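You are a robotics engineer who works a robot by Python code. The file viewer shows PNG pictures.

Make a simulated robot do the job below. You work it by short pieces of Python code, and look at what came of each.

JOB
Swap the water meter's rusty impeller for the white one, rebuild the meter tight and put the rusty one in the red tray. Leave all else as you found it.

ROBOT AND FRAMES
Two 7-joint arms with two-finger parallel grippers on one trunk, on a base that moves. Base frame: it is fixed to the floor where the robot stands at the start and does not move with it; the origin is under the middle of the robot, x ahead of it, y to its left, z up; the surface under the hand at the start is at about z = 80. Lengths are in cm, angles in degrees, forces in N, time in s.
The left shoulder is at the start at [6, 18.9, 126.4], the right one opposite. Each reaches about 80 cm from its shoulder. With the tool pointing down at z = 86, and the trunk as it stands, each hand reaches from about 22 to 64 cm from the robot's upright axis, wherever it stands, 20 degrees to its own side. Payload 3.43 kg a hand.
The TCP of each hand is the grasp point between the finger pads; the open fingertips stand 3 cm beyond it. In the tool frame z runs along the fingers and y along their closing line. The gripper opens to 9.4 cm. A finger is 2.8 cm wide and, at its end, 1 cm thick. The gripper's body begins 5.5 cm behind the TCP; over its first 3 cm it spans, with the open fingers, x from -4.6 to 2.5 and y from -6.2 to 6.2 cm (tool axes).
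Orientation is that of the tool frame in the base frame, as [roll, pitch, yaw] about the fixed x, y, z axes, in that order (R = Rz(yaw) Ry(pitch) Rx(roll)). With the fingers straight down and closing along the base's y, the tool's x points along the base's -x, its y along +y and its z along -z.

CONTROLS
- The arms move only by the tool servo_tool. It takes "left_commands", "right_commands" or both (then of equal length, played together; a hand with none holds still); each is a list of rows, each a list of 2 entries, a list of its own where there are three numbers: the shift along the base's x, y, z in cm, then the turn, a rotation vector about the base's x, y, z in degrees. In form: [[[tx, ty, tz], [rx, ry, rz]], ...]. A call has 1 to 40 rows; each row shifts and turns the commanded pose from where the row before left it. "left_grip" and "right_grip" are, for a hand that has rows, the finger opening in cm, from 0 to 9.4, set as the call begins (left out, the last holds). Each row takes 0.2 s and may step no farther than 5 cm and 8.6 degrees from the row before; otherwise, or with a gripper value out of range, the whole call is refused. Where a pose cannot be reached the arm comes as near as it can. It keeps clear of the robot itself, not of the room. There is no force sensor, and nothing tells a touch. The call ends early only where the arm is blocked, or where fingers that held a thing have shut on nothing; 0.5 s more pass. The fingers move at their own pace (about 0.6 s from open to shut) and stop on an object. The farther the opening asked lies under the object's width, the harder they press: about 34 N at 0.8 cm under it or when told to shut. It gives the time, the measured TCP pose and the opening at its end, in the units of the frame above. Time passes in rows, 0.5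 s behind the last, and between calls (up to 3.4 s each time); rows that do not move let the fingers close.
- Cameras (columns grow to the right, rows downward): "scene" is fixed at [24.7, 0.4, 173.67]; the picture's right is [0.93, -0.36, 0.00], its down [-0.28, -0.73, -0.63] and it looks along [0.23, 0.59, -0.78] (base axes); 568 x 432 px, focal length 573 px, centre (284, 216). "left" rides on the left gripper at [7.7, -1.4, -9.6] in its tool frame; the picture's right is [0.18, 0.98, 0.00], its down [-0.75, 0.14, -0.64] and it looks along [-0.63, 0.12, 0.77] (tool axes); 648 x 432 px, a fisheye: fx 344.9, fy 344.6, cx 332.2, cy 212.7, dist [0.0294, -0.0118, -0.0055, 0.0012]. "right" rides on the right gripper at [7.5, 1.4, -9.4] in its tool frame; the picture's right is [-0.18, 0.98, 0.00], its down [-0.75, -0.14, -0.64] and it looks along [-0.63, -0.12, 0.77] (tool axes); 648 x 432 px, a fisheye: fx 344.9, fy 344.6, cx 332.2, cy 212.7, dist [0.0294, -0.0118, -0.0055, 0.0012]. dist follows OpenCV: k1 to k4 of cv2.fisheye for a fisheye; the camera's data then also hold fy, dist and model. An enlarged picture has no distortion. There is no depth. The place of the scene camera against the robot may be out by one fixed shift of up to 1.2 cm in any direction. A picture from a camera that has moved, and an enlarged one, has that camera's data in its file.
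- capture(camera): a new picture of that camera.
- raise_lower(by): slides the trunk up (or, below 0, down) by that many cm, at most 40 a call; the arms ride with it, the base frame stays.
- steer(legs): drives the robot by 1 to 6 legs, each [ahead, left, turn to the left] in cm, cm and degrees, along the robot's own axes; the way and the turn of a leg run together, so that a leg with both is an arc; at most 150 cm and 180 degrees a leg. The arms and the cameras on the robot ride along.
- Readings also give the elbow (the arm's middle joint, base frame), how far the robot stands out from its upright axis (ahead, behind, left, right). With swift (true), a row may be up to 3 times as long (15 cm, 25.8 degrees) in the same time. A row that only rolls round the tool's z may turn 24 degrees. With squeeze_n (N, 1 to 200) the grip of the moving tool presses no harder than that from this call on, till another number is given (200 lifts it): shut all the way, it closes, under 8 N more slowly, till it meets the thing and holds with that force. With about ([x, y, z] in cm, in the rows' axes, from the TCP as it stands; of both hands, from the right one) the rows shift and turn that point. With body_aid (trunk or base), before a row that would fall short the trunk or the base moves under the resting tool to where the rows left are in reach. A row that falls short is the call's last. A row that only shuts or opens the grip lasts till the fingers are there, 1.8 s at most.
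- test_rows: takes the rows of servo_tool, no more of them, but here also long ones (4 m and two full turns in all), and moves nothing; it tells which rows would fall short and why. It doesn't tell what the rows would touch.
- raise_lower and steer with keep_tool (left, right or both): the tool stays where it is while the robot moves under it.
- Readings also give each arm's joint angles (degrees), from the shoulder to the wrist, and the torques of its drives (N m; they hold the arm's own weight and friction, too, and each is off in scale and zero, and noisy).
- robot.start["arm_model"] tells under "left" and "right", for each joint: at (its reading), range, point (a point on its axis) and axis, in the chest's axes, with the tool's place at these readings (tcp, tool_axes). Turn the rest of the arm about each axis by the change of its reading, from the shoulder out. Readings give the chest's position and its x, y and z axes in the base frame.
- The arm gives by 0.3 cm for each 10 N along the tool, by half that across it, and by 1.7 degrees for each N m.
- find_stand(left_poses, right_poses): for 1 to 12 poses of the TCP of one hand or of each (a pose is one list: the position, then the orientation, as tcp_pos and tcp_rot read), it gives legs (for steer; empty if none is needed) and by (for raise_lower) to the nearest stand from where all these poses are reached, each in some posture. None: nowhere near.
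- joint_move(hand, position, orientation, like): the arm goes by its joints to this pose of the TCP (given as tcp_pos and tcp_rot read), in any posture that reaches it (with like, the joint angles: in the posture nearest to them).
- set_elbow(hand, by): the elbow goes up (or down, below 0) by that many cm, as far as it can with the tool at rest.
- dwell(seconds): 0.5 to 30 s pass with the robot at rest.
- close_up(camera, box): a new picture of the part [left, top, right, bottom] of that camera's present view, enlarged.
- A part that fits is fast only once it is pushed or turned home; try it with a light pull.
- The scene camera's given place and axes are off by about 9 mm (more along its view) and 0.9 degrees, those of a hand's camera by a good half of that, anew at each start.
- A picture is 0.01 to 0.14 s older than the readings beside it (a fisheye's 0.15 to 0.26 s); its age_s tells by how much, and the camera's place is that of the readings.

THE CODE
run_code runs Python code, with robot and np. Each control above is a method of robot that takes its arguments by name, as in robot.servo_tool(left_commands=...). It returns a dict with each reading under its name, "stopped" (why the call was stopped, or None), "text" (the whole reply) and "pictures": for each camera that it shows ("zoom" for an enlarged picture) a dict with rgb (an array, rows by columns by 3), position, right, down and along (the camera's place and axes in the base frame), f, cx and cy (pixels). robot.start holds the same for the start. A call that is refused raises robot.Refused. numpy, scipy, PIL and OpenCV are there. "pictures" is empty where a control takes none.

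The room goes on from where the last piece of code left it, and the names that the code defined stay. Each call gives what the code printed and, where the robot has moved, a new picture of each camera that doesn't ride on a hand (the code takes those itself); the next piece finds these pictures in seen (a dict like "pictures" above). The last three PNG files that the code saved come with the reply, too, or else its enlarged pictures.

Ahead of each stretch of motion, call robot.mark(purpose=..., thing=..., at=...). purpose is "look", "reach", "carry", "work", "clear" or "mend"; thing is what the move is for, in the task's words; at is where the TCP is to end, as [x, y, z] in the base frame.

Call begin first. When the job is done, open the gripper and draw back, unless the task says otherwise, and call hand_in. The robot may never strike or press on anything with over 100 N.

Request:
begin()

```text
The code runs in /workdir/runs/start0.
time_s: 0.0
left_tcp_pos: [40.05, 44.17, 104.24]
left_tcp_rot: [-179.9, -0.2, -180.0]
left_width: 9.42
left_joint angles: [36.5, 36.0, 19.1, 91.4, 0.0, 33.5, -36.5]
left_joint torques: [1.11, -9.46, -4.92, -4.99, 0.23, 0.19, 0.06]
left_elbow: [25.16, 33.5, 145.69]
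right_tcp_pos: [34.75, 5.17, 105.98]
right_tcp_rot: [-179.9, -0.2, -179.9]
right_width: 9.39
right_joint angles: [-39.9, 26.3, 21.6, 103.4, 0.0, 28.6, 39.9]
right_joint torques: [-0.99, -11.62, -9.5, -2.73, -0.05, -0.02, 0.1]
right_elbow: [22.04, -5.46, 148.76]
trunk travel left (down, up): [-83.6, 15.4]
robot x, y, heading: [-0.4, -0.11, -0.1]
stands out: [45.5, 23.0, 50.3, 27.9]
chest position: [0.07, 0.22, 126.29]
chest axes: [[1.0, 0.0, -0.0015], [0.0, 1.0, -0.0015], [0.0015, 0.0015, 1.0]]
at 0 s; pictures: scene
```

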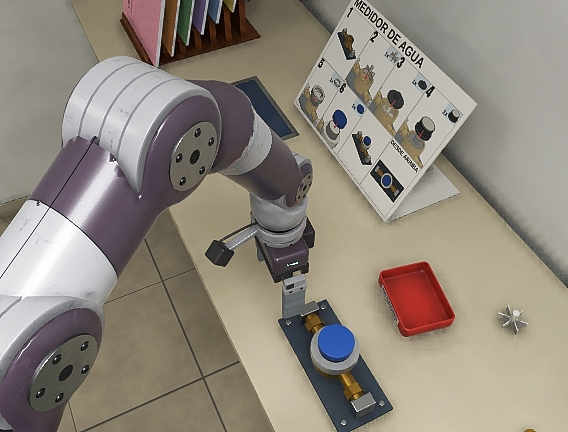

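```python
from PIL import Image
import json
def save(p,name): Image.fromarray(np.asarray(p['rgb']).astype('uint8')).save(name)
print({k:v for k,v in robot.start.items() if k not in('pictures','text')})
r=robot.close_up(camera='scene',box=[290,0,490,225]); save(r['pictures']['zoom'],'a.png'); print(r['text'])
r=robot.close_up(camera='scene',box=[260,290,420,432]); save(r['pictures']['zoom'],'b.png')
r=robot.close_up(camera='scene',box=[368,250,568,432]); save(r['pictures']['zoom'],'c.png')
print({k:v for k,v in r['pictures']['zoom'].items() if k!='rgb'})
```

```text
{'stopped': None, 'time_s': 0.0, 'left_tcp_pos': [40.05, 44.17, 104.24], 'left_tcp_rot': [-179.9, -0.2, -180.0], 'left_width': 9.42, 'left_joint angles': [36.5, 36.0, 19.1, 91.4, 0.0, 33.5, -36.5], 'left_joint torques': [1.11, -9.46, -4.92, -4.99, 0.23, 0.19, 0.06], 'left_elbow': [25.16, 33.5, 145.69], 'right_tcp_pos': [34.75, 5.17, 105.98], 'right_tcp_rot': [-179.9, -0.2, -179.9], 'right_width': 9.39, 'right_joint angles': [-39.9, 26.3, 21.6, 103.4, 0.0, 28.6, 39.9], 'right_joint torques': [-0.99, -11.62, -9.5, -2.73, -0.05, -0.02, 0.1], 'right_elbow': [22.04, -5.46, 148.76], 'trunk travel left (down, up)': [-83.6, 15.4], 'robot x, y, heading': [-0.4, -0.11, -0.1], 'stands out': [45.5, 23.0, 50.3, 27.9], 'chest position': [0.07, 0.22, 126.29], 'chest axes': [[1.0, 0.0, -0.0015], [0.0, 1.0, -0.0015], [0.0015, 0.0015, 1.0]], 'arm_model': {'left': {'at': [36.51, 35.96, 19.11, 91.41, -0.02, 33.49, -36.5], 'range': [[-129.0, 129.0], [-18.0, 155.0], [-26.0, 95.0], [2.0, 147.0], [-164.0, 164.0], [-115.0, 55.0], [-172.0, 172.0]], 'point': [[5.83, 18.71, -9.92], [5.82, 18.69, 0.08], [13.29, 24.22, 12.95], [25.34, 33.13, 19.23], [31.51, 37.71, 13.94], [39.7, 43.77, -1.37], [39.71, 43.79, -8.37]], 'axis': [[-0.0015, -0.0015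, 1.0], [-0.595, 0.8037, 0.0004], [-0.595, 0.8037, 0.0004], [-0.595, 0.8037, 0.0004], [-0.4451, -0.3299, 0.8325], [-0.5948, 0.8039, 0.0005], [-0.0018, -0.002, 1.0]], 'slides': [False, False, False, False, False, False, False], 'tcp': [39.73, 43.82, -21.87], 'tool_axes': [[-1.0, 0.0, -0.0018], [0.0, 1.0, 0.002], [0.0018, 0.002, -1.0]]}, 'right': {'at': [-39.94, 26.33, 21.56, 103.43, 0.01, 28.64, 39.94], 'range': [[-129.0, 129.0], [-18.0, 155.0], [-26.0, 95.0], [2.0, 147.0], [-164.0, 164.0], [-115.0, 55.0], [-172.0, 172.0]], 'point': [[5.83, -19.06, -9.98], [5.82, -19.07, 0.02], [11.19, -14.58, 14.26], [21.99, -5.53, 22.37], [27.52, -0.9, 16.45], [34.31, 4.79, 0.33], [34.32, 4.8, -6.67]], 'axis': [[0.0015, 0.0015, -1.0], [-0.642, 0.7667, 0.0002], [-0.642, 0.7667, 0.0002], [-0.642, 0.7667, 0.0002], [0.3692, 0.3095, -0.8763], [-0.6419, 0.7668, 0.0003], [0.002, 0.002, -1.0]], 'slides': [False, False, False, False, False, False, False], 'tcp': [34.35, 4.83, -20.17], 'tool_axes': [[-1.0, 0.0, -0.002], [0.0, 1.0, 0.002], [0.002, 0.002, -1.0]]}}}
1.92 times; it has an f, cx and cy of its own
{'position': array([ 24.7 ,   0.4 , 173.67]), 'right': array([ 0.934 , -0.3574,  0.    ]), 'down': array([-0.2775, -0.7251, -0.6302]), 'along': array([ 0.2252,  0.5886, -0.7764]), 'f': 1359.1, 'cx': -106.1, 'cy': -80.7, 'age_s': 0.102}
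at 0 s; pictures: a.png, b.png, c.png
```

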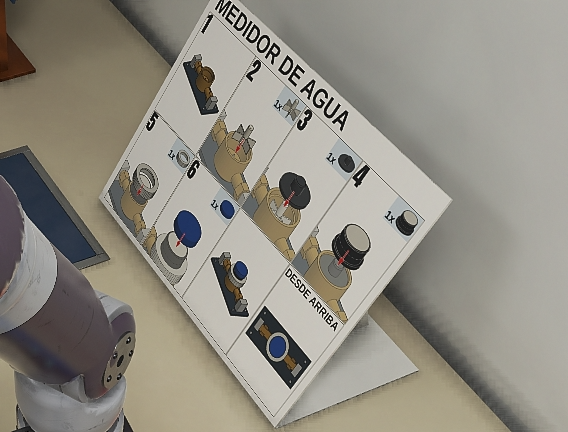

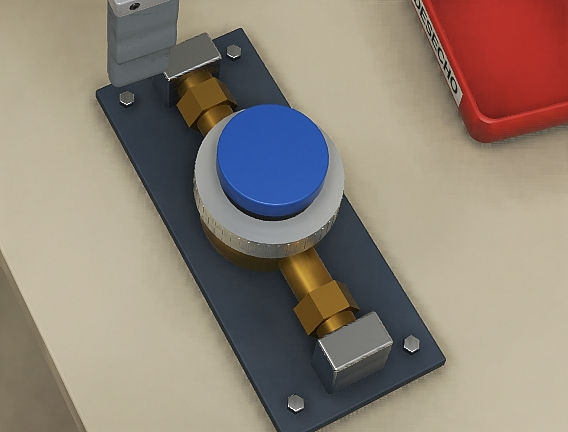

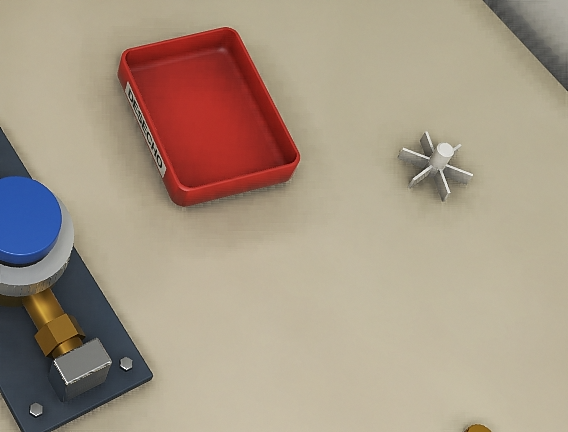

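```python
def zoom(cam,box,name=None):
    r=robot.close_up(camera=cam,box=box); p=r['pictures']['zoom']
    if name: save(p,name)
    return p
def cap(cam,name=None):
    r=robot.capture(camera=cam); p=r['pictures'][cam]
    if name: save(p,name)
    return p
def tile(ps,name,cols=2):
    ims=[np.asarray(p['rgb'] if isinstance(p,dict) else p).astype('uint8') for p in ps]
    h=max(i.shape[0] for i in ims); w=max(i.shape[1] for i in ims)
    rows=(len(ims)+cols-1)//cols
    o=np.zeros((rows*h,cols*w,3),'uint8')
    for k,i in enumerate(ims): o[(k//cols)*h:(k//cols)*h+i.shape[0],(k%cols)*w:(k%cols)*w+i.shape[1]]=i
    Image.fromarray(o).save(name)
tile([zoom('scene',b) for b in ([325,20,415,105],[365,60,465,175],[290,65,375,160],[340,120,425,210])],'a.png')
pl=cap('left','b.png'); pr=cap('right','c.png')
print({k:v for k,v in pl.items() if k!='rgb'})
print({k:v for k,v in pr.items() if k!='rgb'})
```

```text
{'position': array([ 32.4 ,  42.6 , 113.89]), 'right': array([-1.842e-01,  9.829e-01, -1.000e-04]), 'down': array([0.7529, 0.1412, 0.6428]), 'along': array([ 0.6318,  0.1183, -0.766 ]), 'f': 344.9, 'cx': 332.2, 'cy': 212.7, 'fy': 344.6, 'dist': array([ 0.0294, -0.0118, -0.0055,  0.0012]), 'model': 'fisheye', 'age_s': 0.24}
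{'position': array([ 27.28,   6.6 , 115.54]), 'right': array([ 0.1846,  0.9828, -0.0019]), 'down': array([ 0.7539, -0.1404,  0.6417]), 'along': array([ 0.6305, -0.1199, -0.7669]), 'f': 344.9, 'cx': 332.2, 'cy': 212.7, 'fy': 344.6, 'dist': array([ 0.0294, -0.0118, -0.0055,  0.0012]), 'model': 'fisheye', 'age_s': 0.201}
at 0 s; pictures: a.png, b.png, c.png
```

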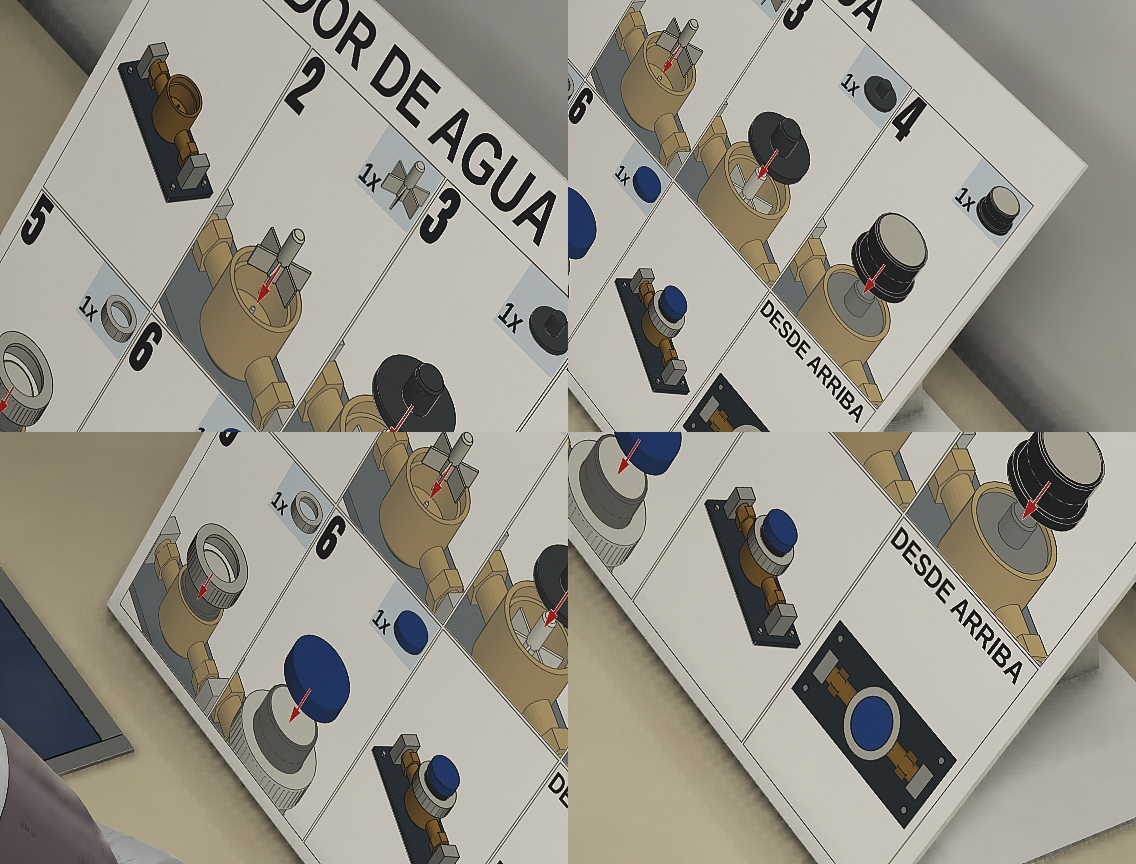

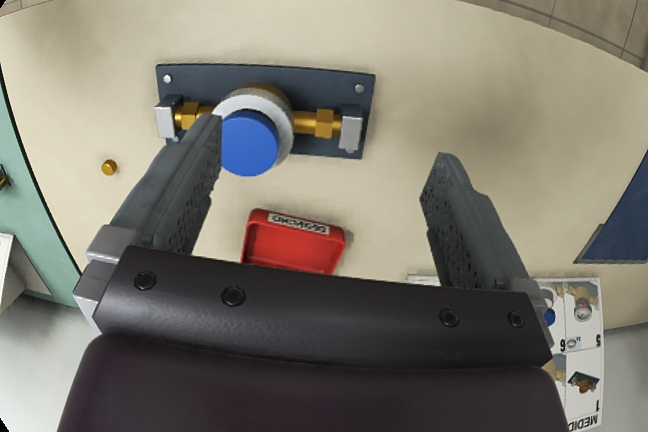

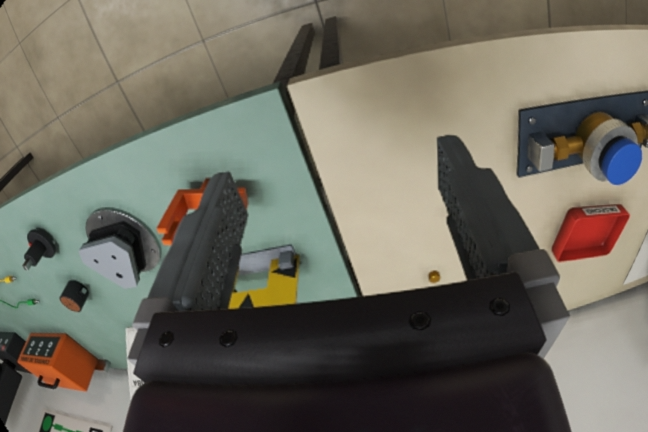

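```python
import cv2
from scipy.spatial.transform import Rotation as Rot
def ray(p,u,v):
    if p.get('model')=='fisheye':
        K=np.array([[p['f'],0,p['cx']],[0,p['fy'],p['cy']],[0,0,1.]])
        x,y=cv2.fisheye.undistortPoints(np.array([[[u,v]]],float),K,np.array(p['dist'],float)).ravel()
    else: x=(u-p['cx'])/p['f']; y=(v-p['cy'])/p['f']
    d=np.array(p['along'])+x*np.array(p['right'])+y*np.array(p['down'])
    return np.array(p['position'],float),d/np.linalg.norm(d)
def onz(p,u,v,z):
    o,d=ray(p,u,v); return o+d*(z-o[2])/d[2]
def proj(p,P):
    P=np.atleast_2d(np.array(P,float))-np.array(p['position'])
    X=P@np.array(p['right']);Y=P@np.array(p['down']);Z=P@np.array(p['along'])
    if p.get('model')=='fisheye':
        r=np.hypot(X,Y); th=np.arctan2(r,Z); k=p['dist']
        td=th*(1+k[0]*th**2+k[1]*th**4+k[2]*th**6+k[3]*th**8)
        s=td/np.maximum(r,1e-9)
        return np.c_[p['cx']+p['f']*X*s,p['cy']+p['fy']*Y*s]
    return np.c_[p['cx']+p['f']*X/Z,p['cy']+p['f']*Y/Z]
def tri(rs):
    A=np.zeros((3,3));b=np.zeros(3)
    for o,d in rs:
        M=np.eye(3)-np.outer(d,d);A+=M;b+=M@o
    X=np.linalg.solve(A,b)
    return X,[float(np.linalg.norm(np.cross(X-o,d))) for o,d in rs]
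zl0=zoom('left',[150,45,390,205],'a.png')
zr0=zoom('right',[500,80,648,200],'b.png')
zs0=zoom('scene',[295,310,375,390])
z1=zoom('left',[80,145,140,190]);z2=zoom('right',[405,255,465,295]);z3=zoom('scene',[480,295,550,345])
tile([zs0,z3,z1,z2],'c.png')
ps=robot.start['pictures']['scene']
print(tri([ray(ps,337,342),ray(pl,245,146),ray(pr,622,161)]))
print(tri([ray(pl,109,167),ray(pr,434,276)]))
for s,l,r_ in [((343,422),(167,78),(531,121)),((381,402),(178,139),(530,169)),((288,322),(359,88),None)]:
    rs=[ray(ps,*s),ray(pl,*l)]+([ray(pr,*r_)] if r_ else [])
    print(tri(rs))
print('tray',[onz(ps,*q,82).round(1) for q in [(379,271),(428,261),(455,318),(404,331)]])
print('imp',onz(ps,512,320,81))
```

```text
(array([48.36411428, 37.63400773, 87.47379834]), [0.08694547890788604, 0.2818087706639617, 0.3422397181062394])
(array([61.67630875, 15.24837045, 82.8569397 ]), [5.017711518089909, 5.017711518089917])
(array([45.42003833, 27.2862242 , 80.74647462]), [0.2003673417072707, 0.47312889152821724, 0.6647977740298382])
(array([52.71979378, 28.18068217, 80.58647405]), [0.18678649576365455, 0.3822757839213074, 0.5525534082089869])
(array([43.39407424, 47.37985292, 80.74985006]), [0.07437249008194283, 0.0743724900819437])
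tray [array([63.4, 50.7, 82. ]), array([73.3, 49.4, 82. ]), array([71.6, 36.8, 82. ]), array([61.8, 37.8, 82. ])]
imp [81.5695051  33.12465151 81.        ]
at 0 s; pictures: a.png, b.png, c.png
```

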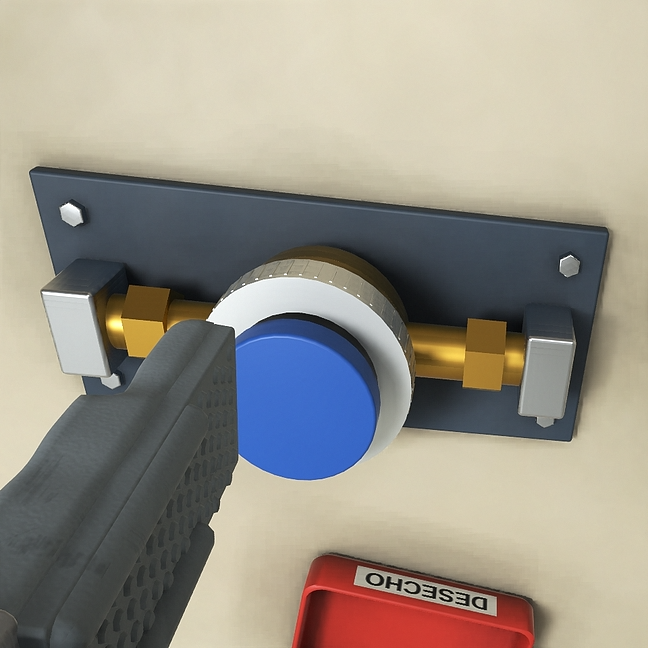

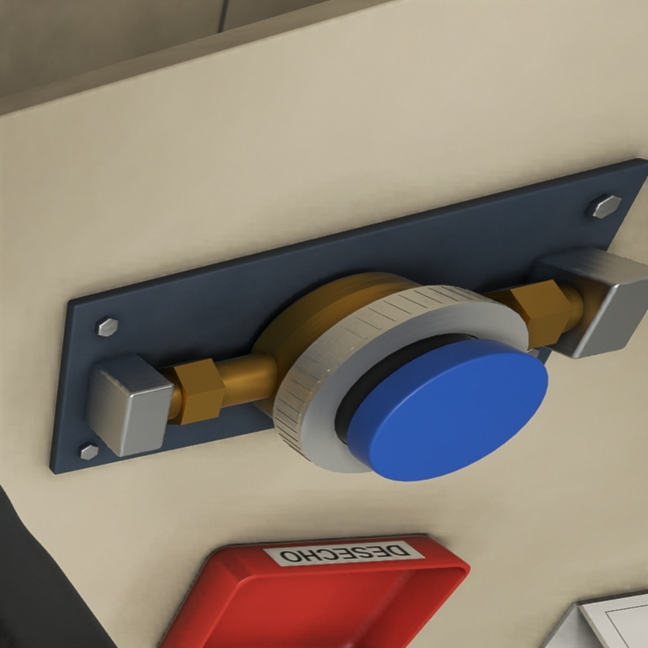

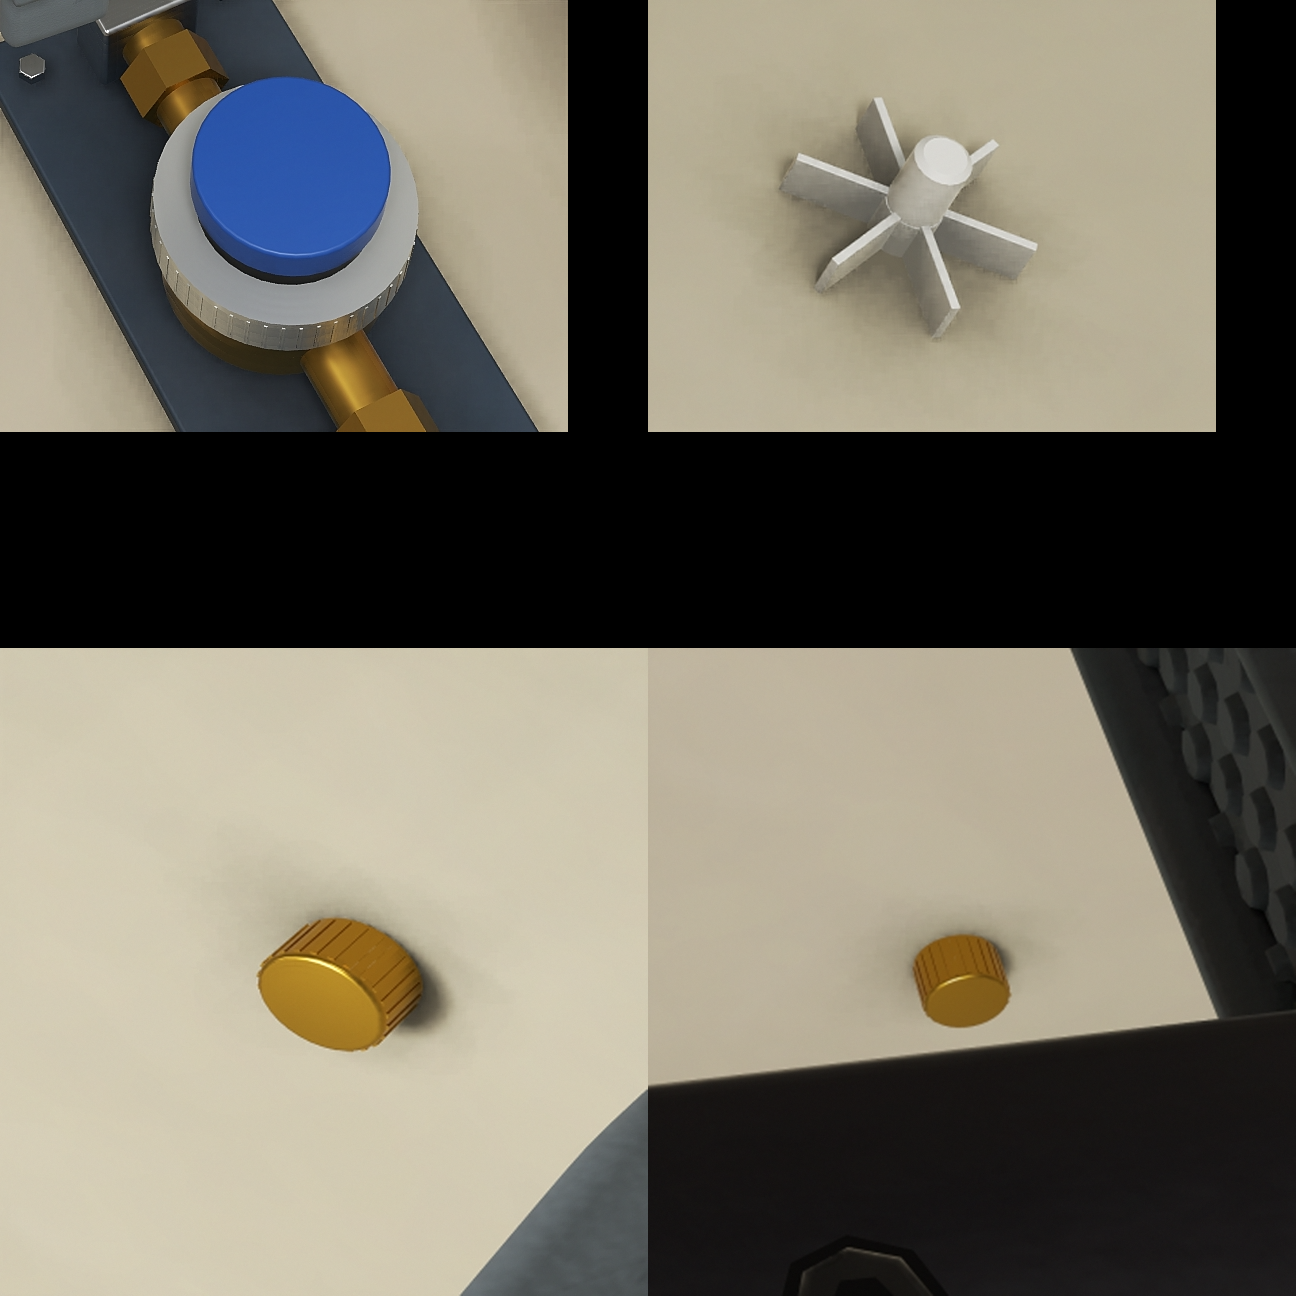

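```python
print('brass',onz(pl,109,167,80.5),onz(pr,434,276,80.5),onz(ps,532,432,80.5))
print('edge scene',[onz(ps,*q,79.8).round(1) for q in [(270,428),(222,325),(172,215),(75,10)]])
print('edge right',[onz(pr,*q,79.8).round(1) for q in [(288,85),(450,46),(600,27),(358,290)]])
print('legs floor',[onz(pr,*q,0).round(1) for q in [(308,25),(331,18)]])
print('card',[onz(ps,*q,79.8).round(1) for q in [(385,222),(459,193),(295,103)]])
print('mat',[onz(ps,*q,79.8).round(1) for q in [(298,135),(256,76)]])
print('back',[onz(ps,*q,79.8).round(1) for q in [(568,290),(470,185)]])
P=[[48.4,37.6,88,180,0,180],[48.4,37.6,100,180,0,180],[67.5,44,86,180,0,180],[81.5,33,85,180,0,180],[81.5,33,93,180,0,180]]
print(robot.find_stand(left_poses=P)['text'])
print(robot.find_stand(right_poses=P)['text'])
print(robot.find_stand(left_poses=P[:3],right_poses=P[3:])['text'])
print(robot.find_stand(left_poses=P[:3])['text'])
print(robot.find_stand(left_poses=P[:2])['text'])
```

```text
brass [57.65965237 17.83025886 80.5       ] [72.41537783 14.99692993 80.5       ] [72.9370596  15.12512232 80.5       ]
edge scene [array([34. , 31. , 79.8]), array([32.2, 51.6, 79.8]), array([29.9, 80.3, 79.8]), array([ 22. , 167.7,  79.8])]
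edge right [array([38.3, -0.3, 79.8]), array([36.6, 17.3, 79.8]), array([34.5, 37.1, 79.8]), array([74.3,  2.2, 79.8])]
legs floor [array([43.6, -4.6,  0. ]), array([42.7,  3.1,  0. ])]
card [array([71.1, 62.5, 79.8]), array([89.9, 64. , 79.8]), array([ 67.6, 104.8,  79.8])]
mat [array([63.9, 93.6, 79.8]), array([ 62. , 118.6,  79.8])]
back [array([96.1, 35.2, 79.8]), array([93.4, 65.1, 79.8])]
legs: [[15.0, 22.5, 0.0], [0.0, 0.0, -60.0]]
by: -10.0
legs: [[22.5, 30.0, 0.0], [0.0, 0.0, 30.0]]
by: -10.0
legs: None
by: None
legs: [[15.0, 15.0, 0.0]]
by: -20.0
legs: []
by: -10.0
at 0 s; pictures: scene
```

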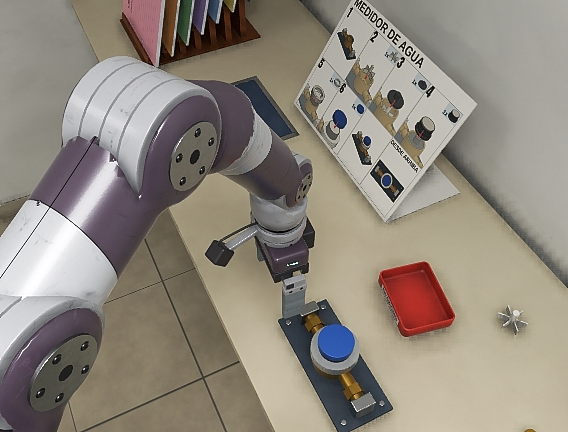

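```python
from scipy.optimize import least_squares
AM=robot.start['arm_model']['left']
def fk(q):
    R=np.eye(3);t=np.zeros(3);pts=[]
    for i in range(7):
        a=np.array(AM['axis'][i]);a=a/np.linalg.norm(a);p=np.array(AM['point'][i])
        pts.append(R@p+t)
        Ri=Rot.from_rotvec(a*np.radians(q[i]-AM['at'][i])).as_matrix()
        t=R@(p-Ri@p)+t;R=R@Ri
    return R@np.array(AM['tcp'])+t,R@np.array(AM['tool_axes']).T,pts
lo,hi=np.array(AM['range']).T
def Rd(yaw=0,lean=0):  # fingers down, camera toward -x at yaw 0; lean tips the fingers forward
    return (Rot.from_euler('z',yaw,degrees=True)*Rot.from_euler('y',-lean,degrees=True)).as_matrix()@np.diag([-1.,1,-1])
def ik(P,R,base,dz=0):
    Rb=Rot.from_euler('z',base[2],degrees=True).as_matrix()
    p=Rb.T@(np.array(P)-np.array([base[0],base[1],126.3+dz]));Rr=Rb.T@R
    def f(q):
        a,b,_=fk(q);return np.r_[a-p,30*Rot.from_matrix(b@Rr.T).as_rotvec(),1e-4*(q-np.array(AM['at']))]
    s=least_squares(f,AM['at'],bounds=(lo+2,hi-2));return s.x.round(0),round(float(np.linalg.norm(s.fun[:6])),2)
for base,dz in [((10,19,-25),0),((10,19,-25),-8),((11,19,-30),0)]:
    print(base,dz)
    for P,l in [((48.4,37.6,87),0),((48.4,37.6,100),0),((48.4,37.6,87),15),((48.4,37.6,95),15),((67.5,44,85),15),((81.5,33,84.5),10),((81.5,33,84.5),15),((81.5,33,92),15)]:
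        print('  ',P,l,*ik(P,Rd(0,l),base,dz))
for x in (90,100,110):
    print(x,robot.find_stand(left_poses=[[x,45,90,180,0,180]])['text'].replace('\n',' '))
# circle fits
def circ(c,r,n=360):
    a=np.linspace(0,2*np.pi,n,endpoint=False);return np.c_[c[0]+r*np.cos(a),c[1]+r*np.sin(a),np.full(n,c[2])]
def fitc(p,pts,z):
    Q=np.array([onz(p,u,v,z) for u,v in pts])[:,:2]
    s=np.linalg.lstsq(np.c_[2*Q,np.ones(len(Q))],(Q**2).sum(1),rcond=None)[0]
    r=np.sqrt(s[2]+s[0]**2+s[1]**2);return np.array([s[0],s[1],z]),r,np.std(np.linalg.norm(Q-s[:2],axis=1))
capp=[(zs0,[(291,77),(192,168),(390,168),(291,254),(222,230),(360,230)]),(zl0,[(298,335),(376,408),(303,479),(240,365),(240,445),(355,356)]),(zr0,[(372,455),(410,481),(548,385),(505,352),(440,372),(490,456)])]
ringp=[(zs0,[(152,205),(418,205),(285,324),(190,288),(380,288),(205,102)]),(zl0,[(300,277),(412,385),(215,320),(385,315),(390,445)]),(zr0,[(299,435),(345,473),(470,304),(528,342),(400,323),(330,378)])]
for nm,L,z in(('cap',capp,87.5),('ring',ringp,85.5)):
    rs=[]
    for p,pts in L:
        c,r_,e=fitc(p,pts,z);print(nm,c.round(2),round(r_,2),round(e,3));o=np.array(p['position']);rs.append((o,(c-o)/np.linalg.norm(c-o)))
    print(tri(rs))
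```

```text
(10, 19, -25) 0
   (48.4, 37.6, 87) 0 [ 34.  44.  44. 102.  -0. -10.  -9.] 0.0
   (48.4, 37.6, 100) 0 [ 34.  21.  35. 121.   0.   3. -10.] 0.0
   (48.4, 37.6, 87) 15 [ 37.  41.  54. 104.  -5. -34.  -7.] 0.0
   (48.4, 37.6, 95) 15 [ 37.  25.  49. 119.  -7. -28.  -5.] 0.0
   (67.5, 44, 85) 15 [ 40.  54.  49.  56.  31.   8. -45.] 0.0
   (81.5, 33, 84.5) 10 [ 24. 102.  -5.  30.  -0.  44.   1.] 0.0
   (81.5, 33, 84.5) 15 [24. 93.  2. 40. -0. 30.  1.] 0.0
   (81.5, 33, 92) 15 [24. 76.  7. 52. -0. 30.  1.] 0.0
(10, 19, -25) -8
   (48.4, 37.6, 87) 0 [ 34.  29.  40. 115.  -0.  -4.  -9.] 0.0
   (48.4, 37.6, 100) 0 [ 34.   8.  27. 128.   0.  18.  -9.] 0.0
   (48.4, 37.6, 87) 15 [ 37.  25.  49. 119.  -7. -28.  -5.] 0.0
   (48.4, 37.6, 95) 15 [ 37.  13.  35. 134. -11. -17.  -1.] 0.0
   (67.5, 44, 85) 15 [ 40.  43.  40.  75.  27.   9. -41.] 0.0
   (81.5, 33, 84.5) 10 [24. 80.  3. 46. -0. 40.  1.] 0.0
   (81.5, 33, 84.5) 15 [24. 75.  7. 53. -0. 30.  1.] 0.0
   (81.5, 33, 92) 15 [24. 64.  8. 59. -0. 34.  1.] 0.0
(11, 19, -30) 0
   (48.4, 37.6, 87) 0 [ 43.  43.  47. 104.  -0. -14. -13.] 0.0
   (48.4, 37.6, 100) 0 [ 43.  19.  37. 124.  12.   0. -25.] 0.0
   (48.4, 37.6, 87) 15 [ 47.  41.  56. 106.  -7. -37. -11.] 0.0
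   (48.4, 37.6, 95) 15 [ 47.  24.  51. 121.  -8. -31.  -9.] 0.0
   (67.5, 44, 85) 15 [ 48.  73.   5.  94. -36.  -8.  19.] 0.0
   (81.5, 33, 84.5) 10 [31. 90.  4. 43.  0. 33. -1.] 0.0
   (81.5, 33, 84.5) 15 [31. 85.  8. 49.  1. 23. -1.] 0.0
   (81.5, 33, 92) 15 [31. 70. 12. 59.  1. 24. -1.] 0.0
90 legs: [[37.5, 30.0, 0.0]] by: -10.0
100 legs: [[30.0, 37.5, 0.0], [0.0, 0.0, -30.0]] by: -10.0
110 legs: None by: None
cap [48.27 38.01 87.5 ] 3.0 0.047
cap [48.26 38.01 87.5 ] 2.96 0.158
cap [49.45 38.6  87.5 ] 3.04 0.076
(array([48.39157226, 37.90104337, 87.9349329 ]), [0.23866354962124364, 0.36970492194730536, 0.5777434609021623])
ring [48.13 37.84 85.5 ] 4.1 0.055
ring [47.96 37.91 85.5 ] 4.02 0.055
ring [49.25 38.16 85.5 ] 4.06 0.045
(array([48.30845835, 37.77170123, 85.72483497]), [0.22822790197636533, 0.4376385573682444, 0.6521391166269682])
at 0 s; pictures: scene
```

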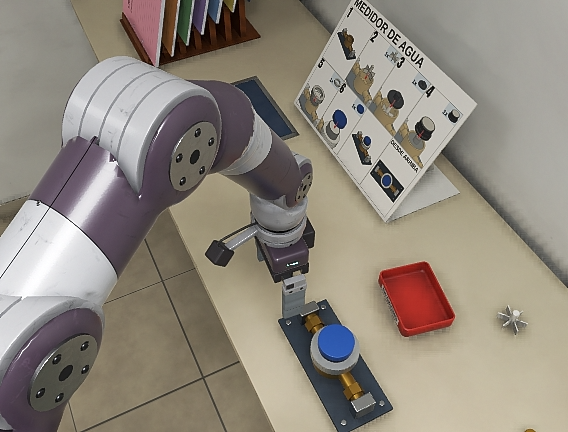

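```python
robot.mark(purpose='reach',thing='water meter',at=[66.7,40.2,104.2])
S=robot.steer(legs=[[6.4,21.3,-27]])
print(S['text'])
pl1=cap('left','a.png')
```

```text
time_s: 2.2
left_tcp_pos: [67.12, 39.87, 104.05]
left_tcp_rot: [-179.8, -0.2, 152.7]
left_width: 9.42
left_joint angles: [36.6, 36.0, 19.1, 91.3, 0.0, 33.6, -36.6]
left_joint torques: [0.49, -9.81, -5.13, -4.53, 0.15, 0.1, 0.11]
left_elbow: [49.36, 37.15, 145.7]
right_tcp_pos: [44.58, 7.81, 105.98]
right_tcp_rot: [-179.8, -0.1, 152.7]
right_width: 9.39
right_joint angles: [-40.0, 26.4, 21.5, 103.3, 0.0, 28.8, 40.1]
right_joint torques: [-0.26, -12.14, -9.13, -2.53, 0.02, -0.04, 0.05]
right_elbow: [28.42, 4.24, 148.5]
trunk travel left (down, up): [-83.6, 15.4]
robot x, y, heading: [11.31, 19.25, -27.6]
stands out: [45.6, 24.4, 50.5, 27.8]
chest position: [11.6, 19.17, 126.29]
chest axes: [[0.888, -0.4598, -0.0018], [0.4598, 0.888, -0.0025], [0.0028, 0.0014, 1.0]]
at 2 s; pictures: scene, a.png
```

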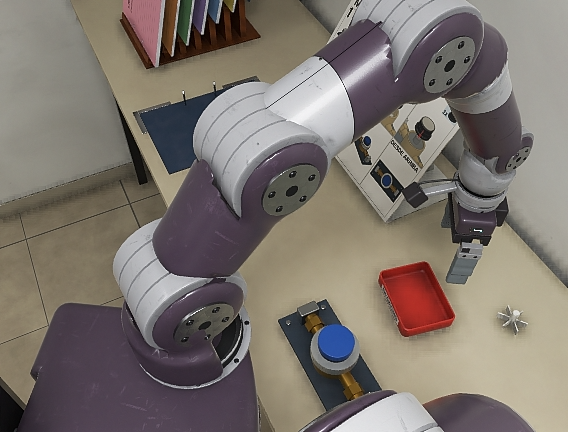

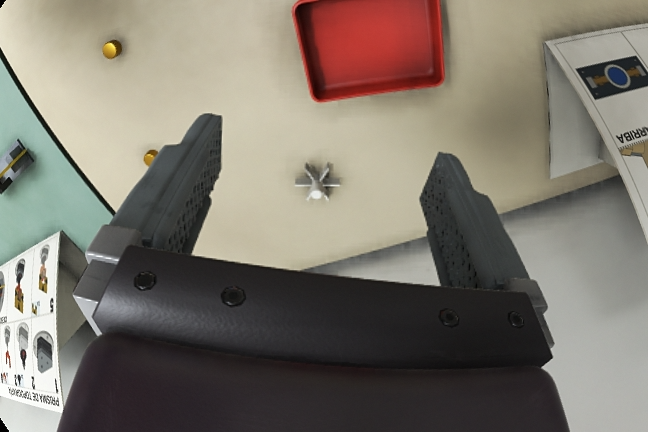

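```python
zi1=zoom('left',[277,143,357,223],'a.png')
f1=zoom('left',[130,100,260,260]);f2=zoom('left',[400,140,540,300]);tile([f1,f2],'b.png')
zt1=zoom('left',[280,0,460,110],'c.png');zb1=zoom('left',[85,25,140,75])
for p in (zi1,f1,f2): print({k:v for k,v in p.items() if k!='rgb'})
def Rof(S): return Rot.from_euler('xyz',S['left_tcp_rot'],degrees=True).as_matrix()
def mkrows(P0,R0,way,step=4.0,astep=8.0):
    rows=[];P0=np.array(P0,float)
    for w in way:
        P1=np.array(w[0],float);R1=w[1];st=w[2] if len(w)>2 else step
        rv=Rot.from_matrix(R1@R0.T).as_rotvec(degrees=True)
        n=int(max(1,np.ceil(np.linalg.norm(P1-P0)/st-1e-6),np.ceil(np.linalg.norm(rv)/astep-1e-6)))
        rows+=[[((P1-P0)/n).tolist(),(rv/n).tolist()]]*n;P0=P1;R0=R1
    return rows
S1=S
rows=mkrows(S['left_tcp_pos'],Rof(S),[((49,37.8,97),Rd(5)),((48.3,37.8,89),Rd(5))])
print(robot.test_rows(left_commands=rows)['text'])
print(robot.test_rows(left_commands=rows+[[[0,0,0],[0,0,20]]]*9)['text'])
print(robot.test_rows(left_commands=rows+[[[0,0,0],[0,0,-20]]]*9)['text'])
```

```text
{'position': array([ 59.7 ,  42.18, 113.93]), 'right': array([ 0.2877,  0.9577, -0.0027]), 'down': array([ 0.7366, -0.2195,  0.6398]), 'along': array([ 0.6122, -0.1861, -0.7685]), 'f': 2417.3, 'cx': 433.5, 'cy': 537.1, 'age_s': 0.232}
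{'position': array([ 59.7 ,  42.18, 113.93]), 'right': array([ 0.2877,  0.9577, -0.0027]), 'down': array([ 0.7366, -0.2195,  0.6398]), 'along': array([ 0.6122, -0.1861, -0.7685]), 'f': 1207.6, 'cx': 865.3, 'cy': 460.6, 'age_s': 0.232}
{'position': array([ 59.7 ,  42.18, 113.93]), 'right': array([ 0.2877,  0.9577, -0.0027]), 'down': array([ 0.7366, -0.2195,  0.6398]), 'along': array([ 0.6122, -0.1861, -0.7685]), 'f': 1210.7, 'cx': -218.1, 'cy': 293.0, 'age_s': 0.232}
every row is in reach
every row is in reach
every row is in reach
at 2 s; pictures: scene, a.png, b.png, c.png
```

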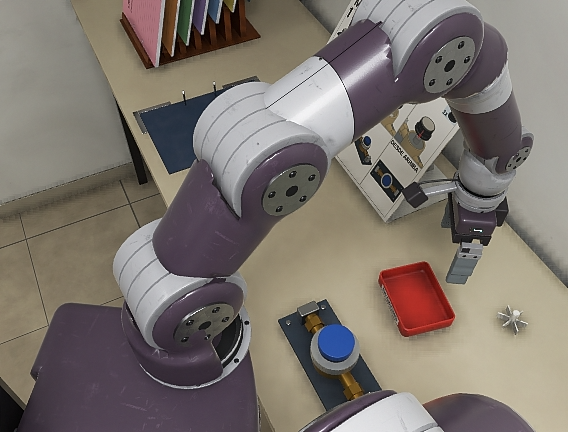

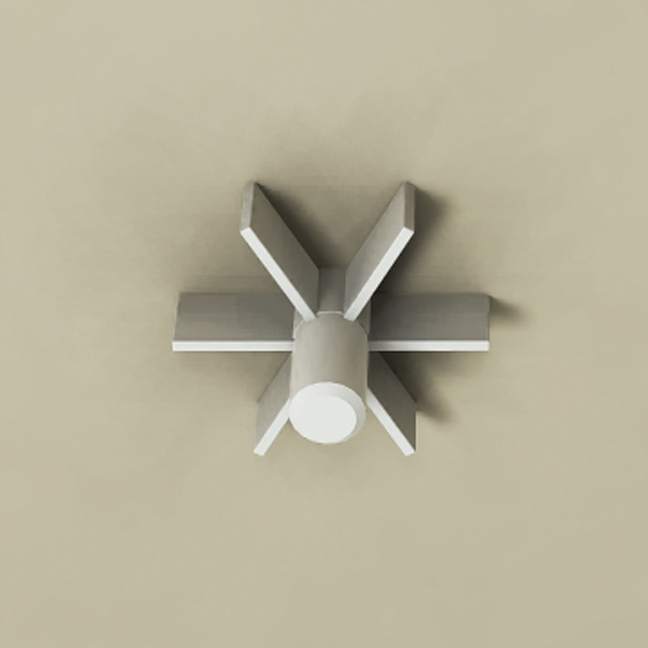

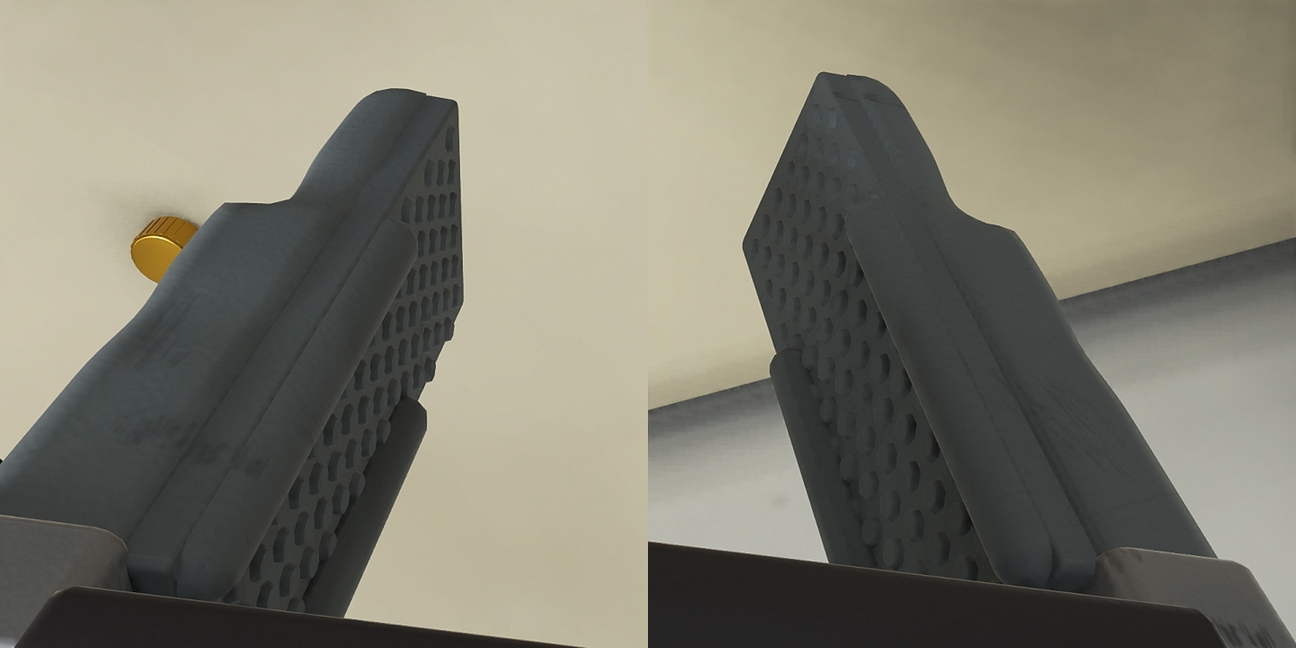

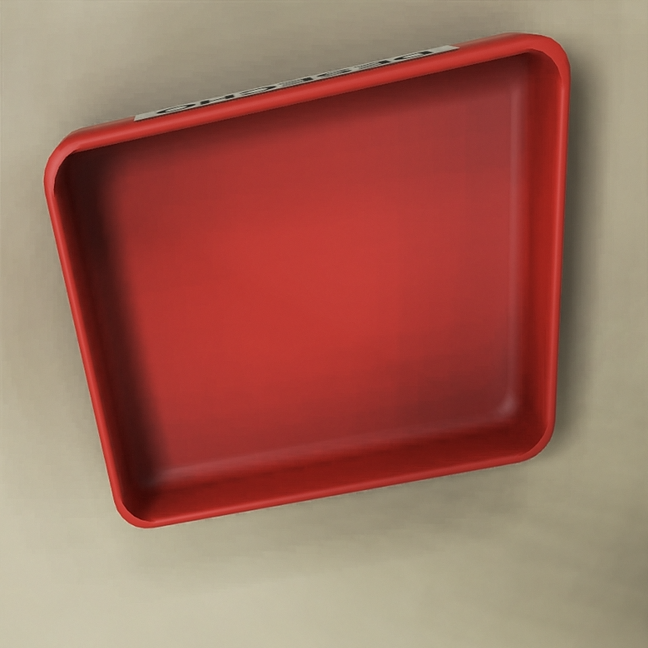

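```python
def totool(S,P): return (np.array(P)-np.array(S['left_tcp_pos']))@Rof(S)
for p,u,v,y in [(f1,457,101,-4.7),(f1,463,301,-4.7),(f2,821-648,72,4.7),(f2,743-648,245,4.7)]:
    o,d=ray(p,u,v);o=totool(S,o);d=d@Rof(S);print((o+d*(y-o[1])/d[1]).round(2),(o+d*(3-o[2])/d[2]).round(2))
print('imp top',tri([ray(zi1,324,417),ray(z3,945-648,156)]))
for a,b in [((243,232),(835,262)),((410,232),(798,158)),((173,346),(956,307)),((489,346),(878,99)),((258,454),(1036,246)),((413,454),(996,143))]:
    print(tri([ray(zi1,*a),ray(z3,b[0]-648,b[1])]))
CP=np.array(S['left_tcp_pos']);CR=Rof(S)
LOG=[]
def state(S):
    R=Rof(S);e=Rot.from_matrix(R@CR.T).as_rotvec(degrees=True)
    print('t',S['time_s'],'pos',S['left_tcp_pos'],'rot',S['left_tcp_rot'],'w',S['left_width'],'| err',(np.array(S['left_tcp_pos'])-CP).round(2),e.round(2),'stopped',S['stopped'])
    print('   q',S['left_joint angles'],'tau',S['left_joint torques'],'chest z',S['chest position'][2])
def go(way,grip=None,sq=None,step=4.0,astep=8.0,quiet=False):
    global CP,CR,S
    rows=mkrows(CP,CR,way,step,astep);kw={}
    if grip is not None: kw['left_grip']=grip
    if sq is not None: kw['squeeze_n']=sq
    S=robot.servo_tool(left_commands=rows,**kw)
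    CP=np.array(way[-1][0],float);CR=way[-1][1]
    LOG.append((CP.copy(),CR.copy(),{k:v for k,v in S.items() if k!='pictures'}))
    if not quiet: state(S)
    if S['stopped']: print(S['text'])
    return S
robot.mark(purpose='reach',thing='blue cap',at=[48.3,37.8,89.8])
go([((50,38,100),Rd(0)),((48.3,37.8,95),Rd(0))])
print(S['text'],S['pictures'].keys())
S2=S;pl2=cap('left','a.png');zl2=zoom('left',[140,0,520,260],'b.png')
```

```text
[ 1.61 -4.7   2.54] [ 1.38 -4.82  3.  ]
[-0.95 -4.7   2.53] [-1.28 -4.83  3.  ]
[1.23 4.7  3.26] [1.36 4.58 3.  ]
[-1.52  4.7   3.28] [-1.32  4.57  3.  ]
imp top (array([82.14631933, 33.54600323, 82.36859184]), [0.21077189951127964, 0.21077189951130956])
(array([79.53060243, 32.91353798, 80.38695885]), [0.1839574482425491, 0.1839574482425733])
(array([80.39801196, 35.50794687, 80.21876963]), [0.16874777490025542, 0.16874777490022913])
(array([81.38170236, 31.00271622, 80.36346953]), [0.20460730430453522, 0.20460730430454047])
(array([82.988656  , 36.13769047, 80.21754449]), [0.18041323349322902, 0.18041323349325836])
(array([83.97985448, 31.62660798, 80.35779093]), [0.19317826374359354, 0.19317826374359773])
(array([84.85783682, 34.21055728, 80.18926248]), [0.17151052567460776, 0.17151052567462427])
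t 5.0 pos [48.21, 37.69, 95.26] rot [179.9, -0.1, 179.9] w 9.42 | err [-0.09 -0.11  0.26] [ 0.1  0.1 -0.1] stopped None
   q [38.6, 18.5, 52.1, 112.5, 3.7, -3.3, -15.0] tau [0.85, -5.84, -3.1, -1.25, 0.22, 0.21, 0.06] chest z 125.97
time_s: 5.0
left_tcp_pos: [48.21, 37.69, 95.26]
left_tcp_rot: [179.9, -0.1, 179.9]
left_width: 9.42
left_joint angles: [38.6, 18.5, 52.1, 112.5, 3.7, -3.3, -15.0]
left_joint torques: [0.85, -5.84, -3.1, -1.25, 0.22, 0.21, 0.06]
left_elbow: [45.76, 37.18, 143.3]
right_tcp_pos: [44.42, 7.65, 106.0]
right_tcp_rot: [-179.9, -0.1, 152.6]
right_width: 9.39
right_joint angles: [-40.0, 28.2, 17.3, 105.9, 0.0, 28.7, 40.0]
right_joint torques: [-0.82, -11.67, -9.39, -2.67, -0.06, 0.0, 0.11]
right_elbow: [28.45, 4.33, 148.55]
left joints allow a turn about the tool's z of: [320.0, -340.0]
trunk travel left (down, up): [-83.2, 15.8]
robot x, y, heading: [11.3, 19.24, -27.6]
stands out: [40.1, 24.4, 40.2, 28.0]
chest position: [11.4, 19.12, 125.97]
chest axes: [[0.888, -0.4598, -0.0011], [0.4598, 0.888, -0.0013], [0.0015, 0.0006, 1.0]] dict_keys([])
at 5 s; pictures: scene, a.png, b.png
```

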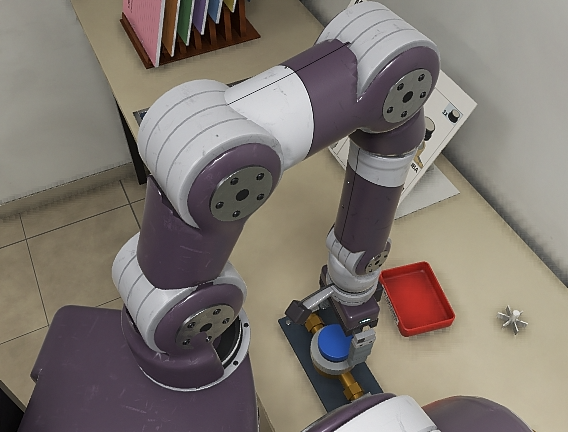

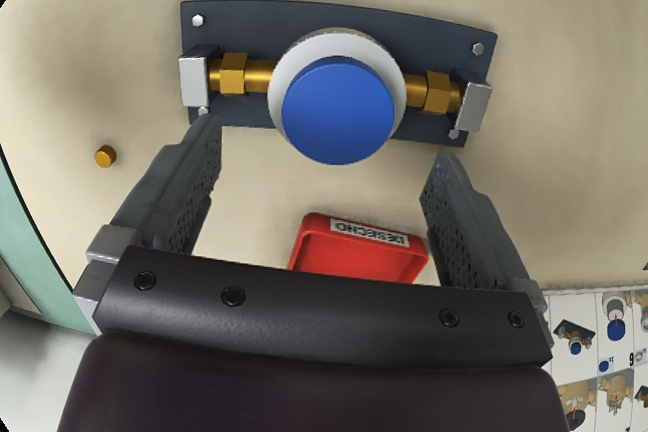

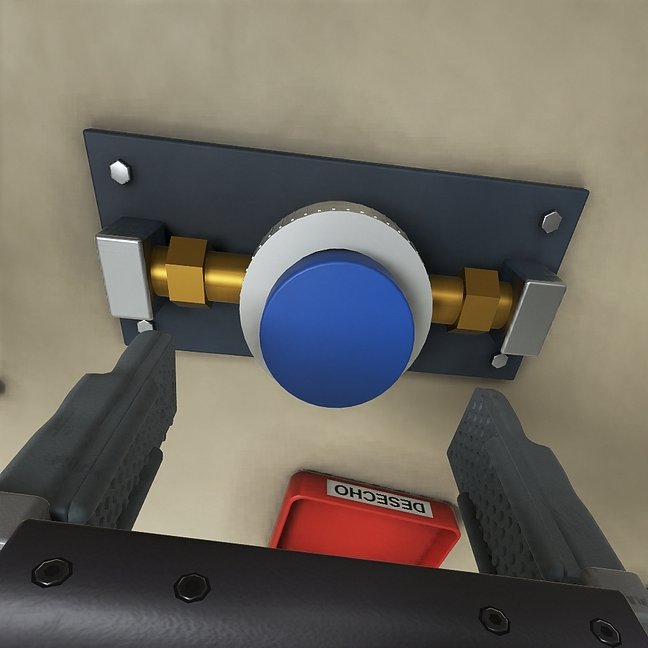

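```python
CP=np.array(S['left_tcp_pos'])
zm2=zoom('left',[255,15,420,175],'a.png')
za2=zoom('left',[170,0,260,130]);zb2=zoom('left',[415,25,510,155]);zc2=zoom('left',[80,135,130,180]);zd2=zoom('left',[285,195,440,290])
tile([za2,zb2,zc2,zd2],'b.png')
zs2=zoom('scene',[270,290,390,400]);zs2b=zoom('scene',[365,250,470,345]);tile([zs2,zs2b],'c.png')
```

```text
at 5 s; pictures: a.png, b.png, c.png
```

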